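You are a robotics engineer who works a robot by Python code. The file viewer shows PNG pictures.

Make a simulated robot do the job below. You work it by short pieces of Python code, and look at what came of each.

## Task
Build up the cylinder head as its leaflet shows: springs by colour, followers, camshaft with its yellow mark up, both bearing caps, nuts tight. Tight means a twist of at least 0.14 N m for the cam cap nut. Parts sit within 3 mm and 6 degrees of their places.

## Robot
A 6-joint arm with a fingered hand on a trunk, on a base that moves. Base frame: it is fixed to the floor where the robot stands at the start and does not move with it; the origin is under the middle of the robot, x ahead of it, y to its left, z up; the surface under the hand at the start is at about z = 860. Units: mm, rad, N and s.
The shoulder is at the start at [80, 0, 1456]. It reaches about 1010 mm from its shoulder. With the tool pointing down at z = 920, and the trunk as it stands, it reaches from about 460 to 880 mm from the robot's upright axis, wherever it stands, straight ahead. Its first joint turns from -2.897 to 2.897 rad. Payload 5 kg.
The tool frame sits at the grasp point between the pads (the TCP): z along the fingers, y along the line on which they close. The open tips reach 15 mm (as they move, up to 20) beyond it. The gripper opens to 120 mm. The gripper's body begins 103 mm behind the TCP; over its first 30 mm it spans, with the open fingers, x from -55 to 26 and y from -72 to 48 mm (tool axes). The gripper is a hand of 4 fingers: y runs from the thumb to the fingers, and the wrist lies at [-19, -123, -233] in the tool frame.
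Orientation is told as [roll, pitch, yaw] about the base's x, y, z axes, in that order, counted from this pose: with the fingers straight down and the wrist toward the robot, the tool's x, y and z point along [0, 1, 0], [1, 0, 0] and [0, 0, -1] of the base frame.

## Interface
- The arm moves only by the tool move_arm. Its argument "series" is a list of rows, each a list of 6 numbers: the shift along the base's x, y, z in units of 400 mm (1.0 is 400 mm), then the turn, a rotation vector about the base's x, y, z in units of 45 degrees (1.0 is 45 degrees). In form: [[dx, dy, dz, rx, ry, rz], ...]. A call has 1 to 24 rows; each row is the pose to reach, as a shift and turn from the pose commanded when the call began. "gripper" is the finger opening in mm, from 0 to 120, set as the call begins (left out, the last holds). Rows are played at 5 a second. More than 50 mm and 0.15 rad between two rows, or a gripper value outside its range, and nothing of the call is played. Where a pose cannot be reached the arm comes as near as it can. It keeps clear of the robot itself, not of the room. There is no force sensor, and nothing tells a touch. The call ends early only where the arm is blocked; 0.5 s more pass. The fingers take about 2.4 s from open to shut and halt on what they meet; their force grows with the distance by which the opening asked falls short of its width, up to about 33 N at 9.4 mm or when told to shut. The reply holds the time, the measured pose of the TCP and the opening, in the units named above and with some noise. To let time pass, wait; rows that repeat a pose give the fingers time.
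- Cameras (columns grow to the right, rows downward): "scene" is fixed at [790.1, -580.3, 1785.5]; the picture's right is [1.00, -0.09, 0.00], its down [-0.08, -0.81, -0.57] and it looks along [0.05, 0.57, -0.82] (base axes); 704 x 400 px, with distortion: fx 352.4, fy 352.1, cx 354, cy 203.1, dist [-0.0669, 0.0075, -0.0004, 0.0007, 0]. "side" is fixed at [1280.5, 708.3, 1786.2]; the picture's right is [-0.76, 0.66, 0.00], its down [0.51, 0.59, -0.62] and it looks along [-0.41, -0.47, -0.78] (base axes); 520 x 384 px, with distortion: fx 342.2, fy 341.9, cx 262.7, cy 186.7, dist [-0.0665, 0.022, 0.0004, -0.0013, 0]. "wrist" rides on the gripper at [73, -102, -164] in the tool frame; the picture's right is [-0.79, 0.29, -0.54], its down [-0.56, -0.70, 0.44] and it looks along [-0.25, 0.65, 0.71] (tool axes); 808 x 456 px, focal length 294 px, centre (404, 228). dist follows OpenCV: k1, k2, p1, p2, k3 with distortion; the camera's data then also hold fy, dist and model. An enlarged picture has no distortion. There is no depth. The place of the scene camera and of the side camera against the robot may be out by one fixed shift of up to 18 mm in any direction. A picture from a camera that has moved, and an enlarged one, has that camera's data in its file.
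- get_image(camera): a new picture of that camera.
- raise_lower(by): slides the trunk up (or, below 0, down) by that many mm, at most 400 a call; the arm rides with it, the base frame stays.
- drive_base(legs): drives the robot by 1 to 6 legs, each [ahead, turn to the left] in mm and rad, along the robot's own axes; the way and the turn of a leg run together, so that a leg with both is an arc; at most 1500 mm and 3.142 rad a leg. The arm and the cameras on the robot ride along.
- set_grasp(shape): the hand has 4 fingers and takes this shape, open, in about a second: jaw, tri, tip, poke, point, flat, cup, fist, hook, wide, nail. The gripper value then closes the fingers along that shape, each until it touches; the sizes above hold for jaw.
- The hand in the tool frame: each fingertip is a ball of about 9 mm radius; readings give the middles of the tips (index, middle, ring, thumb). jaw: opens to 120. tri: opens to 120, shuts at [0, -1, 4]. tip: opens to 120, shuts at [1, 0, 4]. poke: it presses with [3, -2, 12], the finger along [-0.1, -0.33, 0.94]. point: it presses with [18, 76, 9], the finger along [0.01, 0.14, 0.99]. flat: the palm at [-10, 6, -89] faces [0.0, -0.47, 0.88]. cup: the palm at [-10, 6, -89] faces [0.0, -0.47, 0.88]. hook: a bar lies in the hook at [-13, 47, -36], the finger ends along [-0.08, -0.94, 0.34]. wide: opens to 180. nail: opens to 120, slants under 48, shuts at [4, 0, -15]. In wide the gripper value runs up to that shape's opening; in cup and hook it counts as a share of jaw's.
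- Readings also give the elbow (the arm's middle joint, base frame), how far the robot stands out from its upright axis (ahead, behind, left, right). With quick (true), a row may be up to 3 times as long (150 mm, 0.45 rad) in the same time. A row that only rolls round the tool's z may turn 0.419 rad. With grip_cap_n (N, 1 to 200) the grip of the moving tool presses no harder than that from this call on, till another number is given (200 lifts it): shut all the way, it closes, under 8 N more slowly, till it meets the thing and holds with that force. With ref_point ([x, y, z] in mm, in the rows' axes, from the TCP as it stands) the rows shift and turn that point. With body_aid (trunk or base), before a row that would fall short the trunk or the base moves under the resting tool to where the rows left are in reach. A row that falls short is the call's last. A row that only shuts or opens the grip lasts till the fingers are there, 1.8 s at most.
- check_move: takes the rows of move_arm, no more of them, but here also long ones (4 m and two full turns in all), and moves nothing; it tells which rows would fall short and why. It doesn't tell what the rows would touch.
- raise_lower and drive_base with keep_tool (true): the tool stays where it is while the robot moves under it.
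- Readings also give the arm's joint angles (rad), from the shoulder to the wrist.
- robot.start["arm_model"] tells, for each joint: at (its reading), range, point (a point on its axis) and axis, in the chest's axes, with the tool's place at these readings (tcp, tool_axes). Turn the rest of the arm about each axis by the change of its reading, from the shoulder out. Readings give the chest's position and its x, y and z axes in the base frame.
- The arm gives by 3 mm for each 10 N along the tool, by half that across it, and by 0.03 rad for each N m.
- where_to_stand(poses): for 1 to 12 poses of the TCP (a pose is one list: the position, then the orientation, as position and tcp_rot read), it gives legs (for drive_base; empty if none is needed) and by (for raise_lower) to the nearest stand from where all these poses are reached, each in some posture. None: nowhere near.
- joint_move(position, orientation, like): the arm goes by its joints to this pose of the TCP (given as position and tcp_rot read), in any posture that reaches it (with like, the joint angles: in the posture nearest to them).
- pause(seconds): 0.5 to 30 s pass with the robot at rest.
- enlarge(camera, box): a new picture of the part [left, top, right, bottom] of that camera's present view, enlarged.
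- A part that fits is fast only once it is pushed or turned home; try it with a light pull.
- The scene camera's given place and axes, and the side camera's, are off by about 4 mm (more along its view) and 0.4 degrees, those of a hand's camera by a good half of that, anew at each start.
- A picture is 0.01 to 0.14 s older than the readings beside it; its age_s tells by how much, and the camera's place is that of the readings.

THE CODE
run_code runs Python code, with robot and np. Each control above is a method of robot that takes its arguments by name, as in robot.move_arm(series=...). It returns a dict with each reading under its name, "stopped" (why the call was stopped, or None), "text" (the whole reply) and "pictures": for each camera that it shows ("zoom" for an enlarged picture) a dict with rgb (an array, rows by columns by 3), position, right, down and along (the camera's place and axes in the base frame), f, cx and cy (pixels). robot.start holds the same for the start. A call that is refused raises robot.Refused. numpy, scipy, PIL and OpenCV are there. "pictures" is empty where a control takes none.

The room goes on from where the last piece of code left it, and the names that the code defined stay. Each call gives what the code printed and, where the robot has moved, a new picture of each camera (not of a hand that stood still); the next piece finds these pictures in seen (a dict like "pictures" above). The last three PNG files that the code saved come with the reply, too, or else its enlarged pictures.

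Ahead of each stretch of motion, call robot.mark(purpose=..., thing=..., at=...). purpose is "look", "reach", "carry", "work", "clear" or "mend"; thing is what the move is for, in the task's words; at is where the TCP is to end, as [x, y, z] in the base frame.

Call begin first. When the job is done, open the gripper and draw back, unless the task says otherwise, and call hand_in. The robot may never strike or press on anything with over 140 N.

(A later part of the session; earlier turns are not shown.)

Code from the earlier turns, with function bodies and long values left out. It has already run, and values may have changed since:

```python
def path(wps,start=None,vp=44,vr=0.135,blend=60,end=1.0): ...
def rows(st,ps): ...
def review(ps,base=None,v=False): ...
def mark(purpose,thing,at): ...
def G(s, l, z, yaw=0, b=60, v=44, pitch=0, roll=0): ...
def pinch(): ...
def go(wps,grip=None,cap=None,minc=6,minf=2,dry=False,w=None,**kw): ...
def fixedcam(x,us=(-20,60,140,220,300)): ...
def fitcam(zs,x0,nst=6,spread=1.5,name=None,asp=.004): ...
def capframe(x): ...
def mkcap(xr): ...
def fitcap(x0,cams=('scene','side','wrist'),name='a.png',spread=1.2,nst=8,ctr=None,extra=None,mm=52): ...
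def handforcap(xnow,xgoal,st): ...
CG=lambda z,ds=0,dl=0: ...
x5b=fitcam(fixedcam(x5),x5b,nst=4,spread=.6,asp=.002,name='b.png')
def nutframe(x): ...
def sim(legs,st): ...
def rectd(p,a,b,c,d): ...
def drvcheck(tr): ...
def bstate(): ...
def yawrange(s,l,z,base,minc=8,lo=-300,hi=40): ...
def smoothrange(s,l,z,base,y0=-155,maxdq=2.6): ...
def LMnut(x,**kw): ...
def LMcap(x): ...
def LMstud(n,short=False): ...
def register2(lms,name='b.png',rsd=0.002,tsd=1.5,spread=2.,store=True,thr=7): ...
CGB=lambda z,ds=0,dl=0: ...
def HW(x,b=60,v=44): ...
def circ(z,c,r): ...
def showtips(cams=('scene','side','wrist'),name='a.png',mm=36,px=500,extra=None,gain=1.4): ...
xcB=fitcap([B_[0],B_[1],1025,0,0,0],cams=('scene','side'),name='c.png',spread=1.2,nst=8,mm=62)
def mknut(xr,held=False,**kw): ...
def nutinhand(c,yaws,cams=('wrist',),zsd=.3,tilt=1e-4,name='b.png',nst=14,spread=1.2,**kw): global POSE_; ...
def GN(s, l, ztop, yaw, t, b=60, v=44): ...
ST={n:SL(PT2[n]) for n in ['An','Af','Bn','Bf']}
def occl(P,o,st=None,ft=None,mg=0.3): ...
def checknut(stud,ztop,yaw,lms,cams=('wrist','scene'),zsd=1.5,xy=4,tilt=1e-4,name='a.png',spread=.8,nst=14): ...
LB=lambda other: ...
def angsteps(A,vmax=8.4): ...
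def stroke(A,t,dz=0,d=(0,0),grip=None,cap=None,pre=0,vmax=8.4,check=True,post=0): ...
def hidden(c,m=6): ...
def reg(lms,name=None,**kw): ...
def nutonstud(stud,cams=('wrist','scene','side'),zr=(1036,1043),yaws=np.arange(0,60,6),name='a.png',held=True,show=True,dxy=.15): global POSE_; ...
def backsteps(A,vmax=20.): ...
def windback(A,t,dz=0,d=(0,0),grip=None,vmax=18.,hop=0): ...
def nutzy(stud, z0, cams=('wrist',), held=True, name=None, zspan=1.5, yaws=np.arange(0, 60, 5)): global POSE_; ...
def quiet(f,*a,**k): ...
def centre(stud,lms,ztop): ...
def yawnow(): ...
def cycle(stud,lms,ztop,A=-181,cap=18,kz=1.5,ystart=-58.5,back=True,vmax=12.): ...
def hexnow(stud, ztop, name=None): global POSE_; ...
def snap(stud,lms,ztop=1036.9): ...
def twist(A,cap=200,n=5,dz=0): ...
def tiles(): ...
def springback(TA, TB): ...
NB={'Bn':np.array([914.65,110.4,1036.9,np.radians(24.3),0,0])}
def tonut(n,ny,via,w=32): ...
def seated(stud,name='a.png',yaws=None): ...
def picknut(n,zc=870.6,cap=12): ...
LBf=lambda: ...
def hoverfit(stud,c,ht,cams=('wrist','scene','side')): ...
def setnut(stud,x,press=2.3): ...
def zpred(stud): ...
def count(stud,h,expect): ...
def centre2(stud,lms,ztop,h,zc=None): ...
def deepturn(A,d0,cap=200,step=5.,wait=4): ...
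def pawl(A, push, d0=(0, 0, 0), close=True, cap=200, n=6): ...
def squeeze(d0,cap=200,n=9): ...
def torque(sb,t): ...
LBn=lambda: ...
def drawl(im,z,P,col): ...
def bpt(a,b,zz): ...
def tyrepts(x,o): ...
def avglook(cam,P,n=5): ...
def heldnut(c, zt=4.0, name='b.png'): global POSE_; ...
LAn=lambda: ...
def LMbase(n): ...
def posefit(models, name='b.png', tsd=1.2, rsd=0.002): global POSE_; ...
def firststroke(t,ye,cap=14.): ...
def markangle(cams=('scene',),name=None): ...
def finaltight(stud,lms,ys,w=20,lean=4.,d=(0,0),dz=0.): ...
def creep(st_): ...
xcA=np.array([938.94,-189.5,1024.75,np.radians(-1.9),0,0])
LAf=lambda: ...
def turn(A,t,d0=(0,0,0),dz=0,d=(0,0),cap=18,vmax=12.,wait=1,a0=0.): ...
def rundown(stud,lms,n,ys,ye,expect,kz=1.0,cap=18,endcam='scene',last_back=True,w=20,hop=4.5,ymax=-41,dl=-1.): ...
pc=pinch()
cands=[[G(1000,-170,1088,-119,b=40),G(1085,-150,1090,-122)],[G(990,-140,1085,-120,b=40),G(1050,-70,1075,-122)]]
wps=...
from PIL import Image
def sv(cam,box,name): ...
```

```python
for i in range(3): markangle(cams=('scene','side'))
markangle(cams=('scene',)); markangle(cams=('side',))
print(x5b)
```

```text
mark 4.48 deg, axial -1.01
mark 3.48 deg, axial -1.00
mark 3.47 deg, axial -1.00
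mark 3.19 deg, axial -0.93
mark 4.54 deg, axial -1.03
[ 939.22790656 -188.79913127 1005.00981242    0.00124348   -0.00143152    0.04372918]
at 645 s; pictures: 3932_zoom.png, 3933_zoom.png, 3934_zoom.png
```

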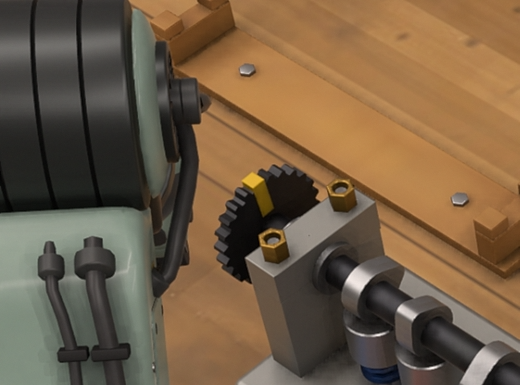

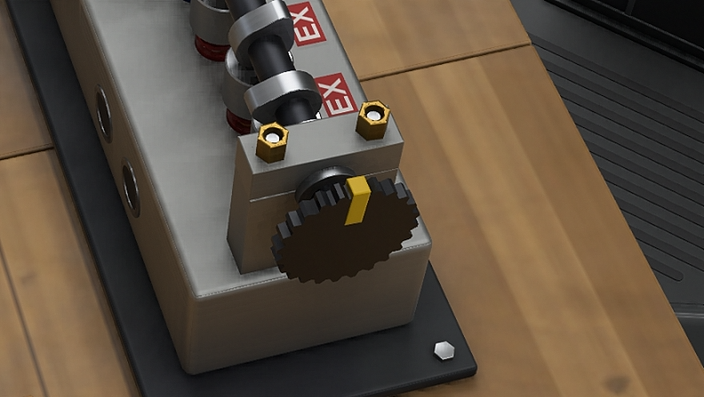

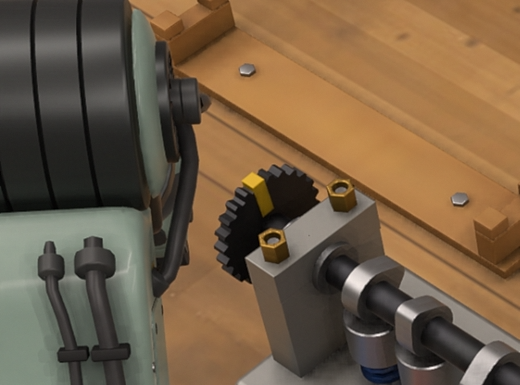

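```python
markangle(cams=('scene',),name='a.png')
xx=fitcam(fixedcam(x5b),x5b,name='b.png')
print(xcA,xcB)
```

```text
mark 3.18 deg, axial -0.93
A [ 939.15 -189.76 1004.9 ] B [ 938.65  110.24 1004.27] yaw,pitch,mark deg [ 0.09 -0.12  3.47] res 0.77 sc 39.5 [39.5 39.5 39.5 39.3 37.9]
[ 938.94       -189.5        1024.75         -0.03316126    0.            0.        ] [ 938.41947571  111.21294801 1024.78089469   -0.0035405     0.0013231     0.00635323]
at 645 s; pictures: a.png, b.png
```

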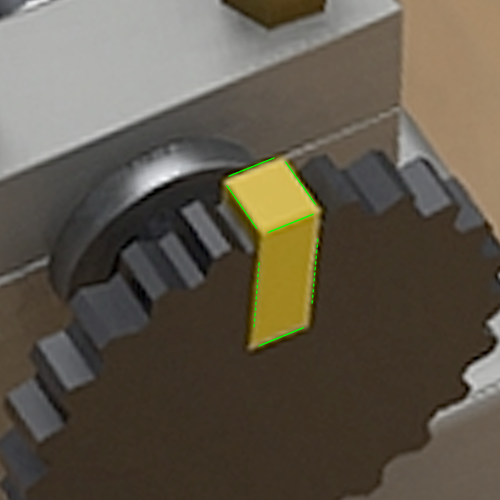

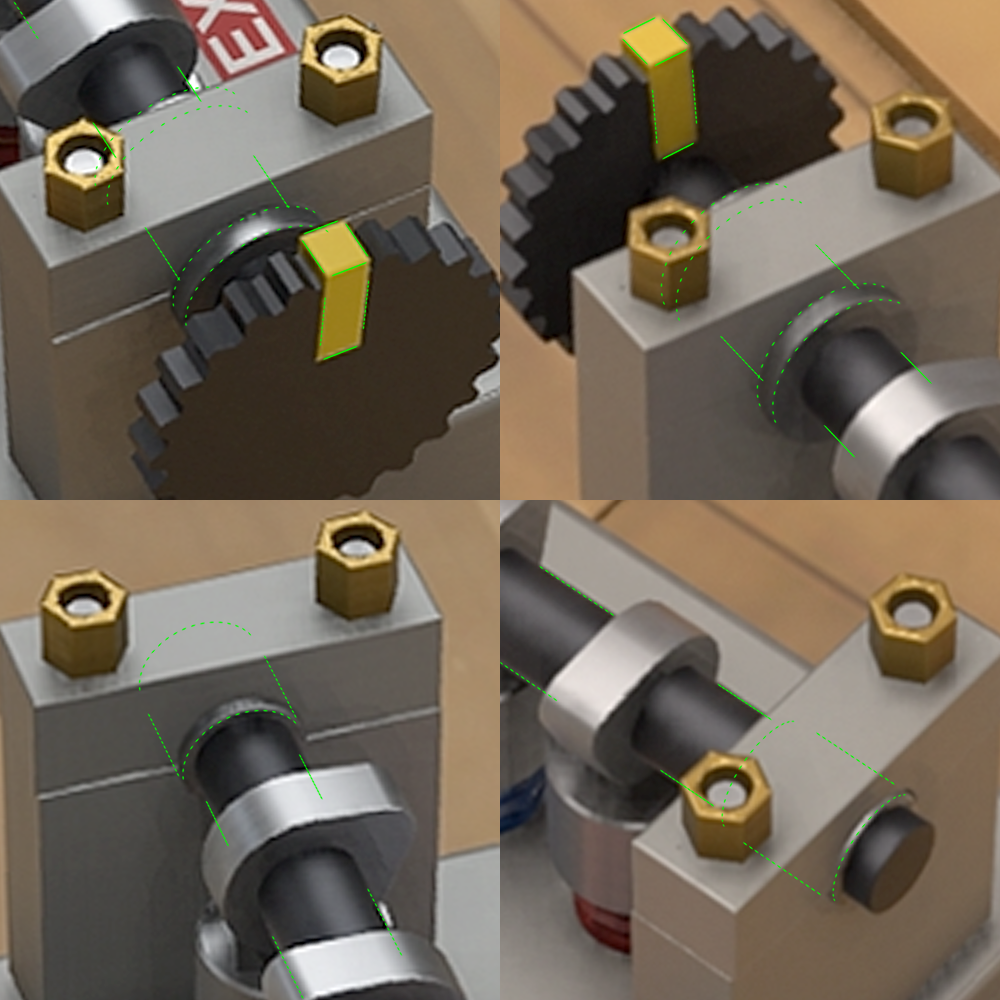

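```python
xa=fitcap(xcA,cams=('scene','side'),name=None); xb=fitcap(xcB,cams=('scene','side'),name=None)
sv('side',[185,150,265,230],'a.png'); sv('scene',[345,115,425,195],'b.png'); sv('wrist',[390,340,570,456],'c.png')
```

```text
[ 938.89 -189.12 1024.65] deg [-1.12  0.53 -0.49] res 0.55 [40.4 40.4 40.4 40.4]
[ 938.69  111.23 1024.51] deg [-0.55  0.52  0.23] res 0.64 [40.8 40.7 40.6 40.4]
at 645 s; pictures: a.png, b.png, c.png
```

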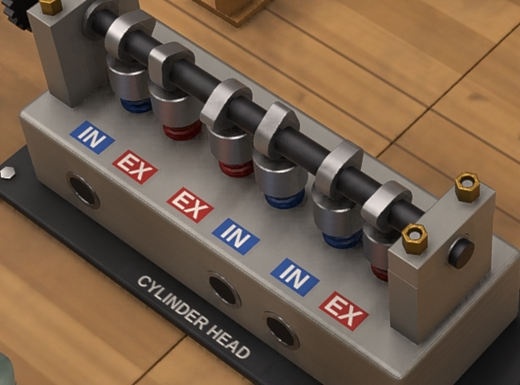

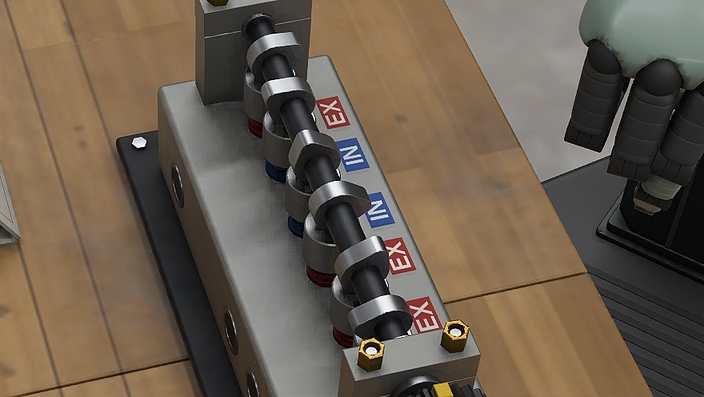

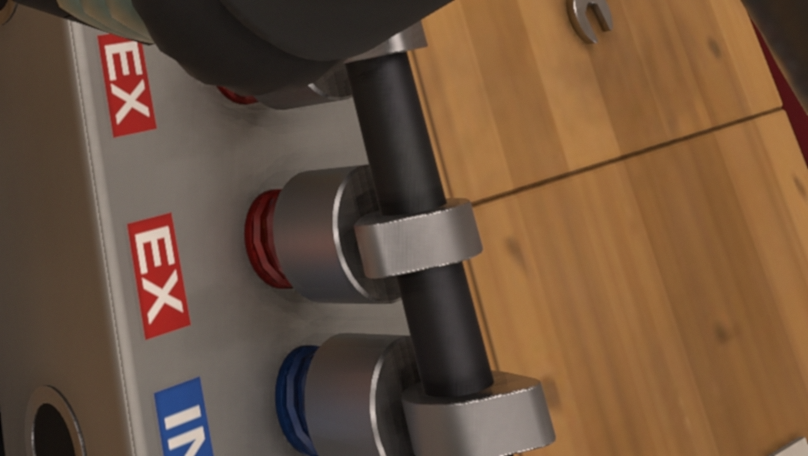

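Request:
hand_in()

```text
Handed in.
```

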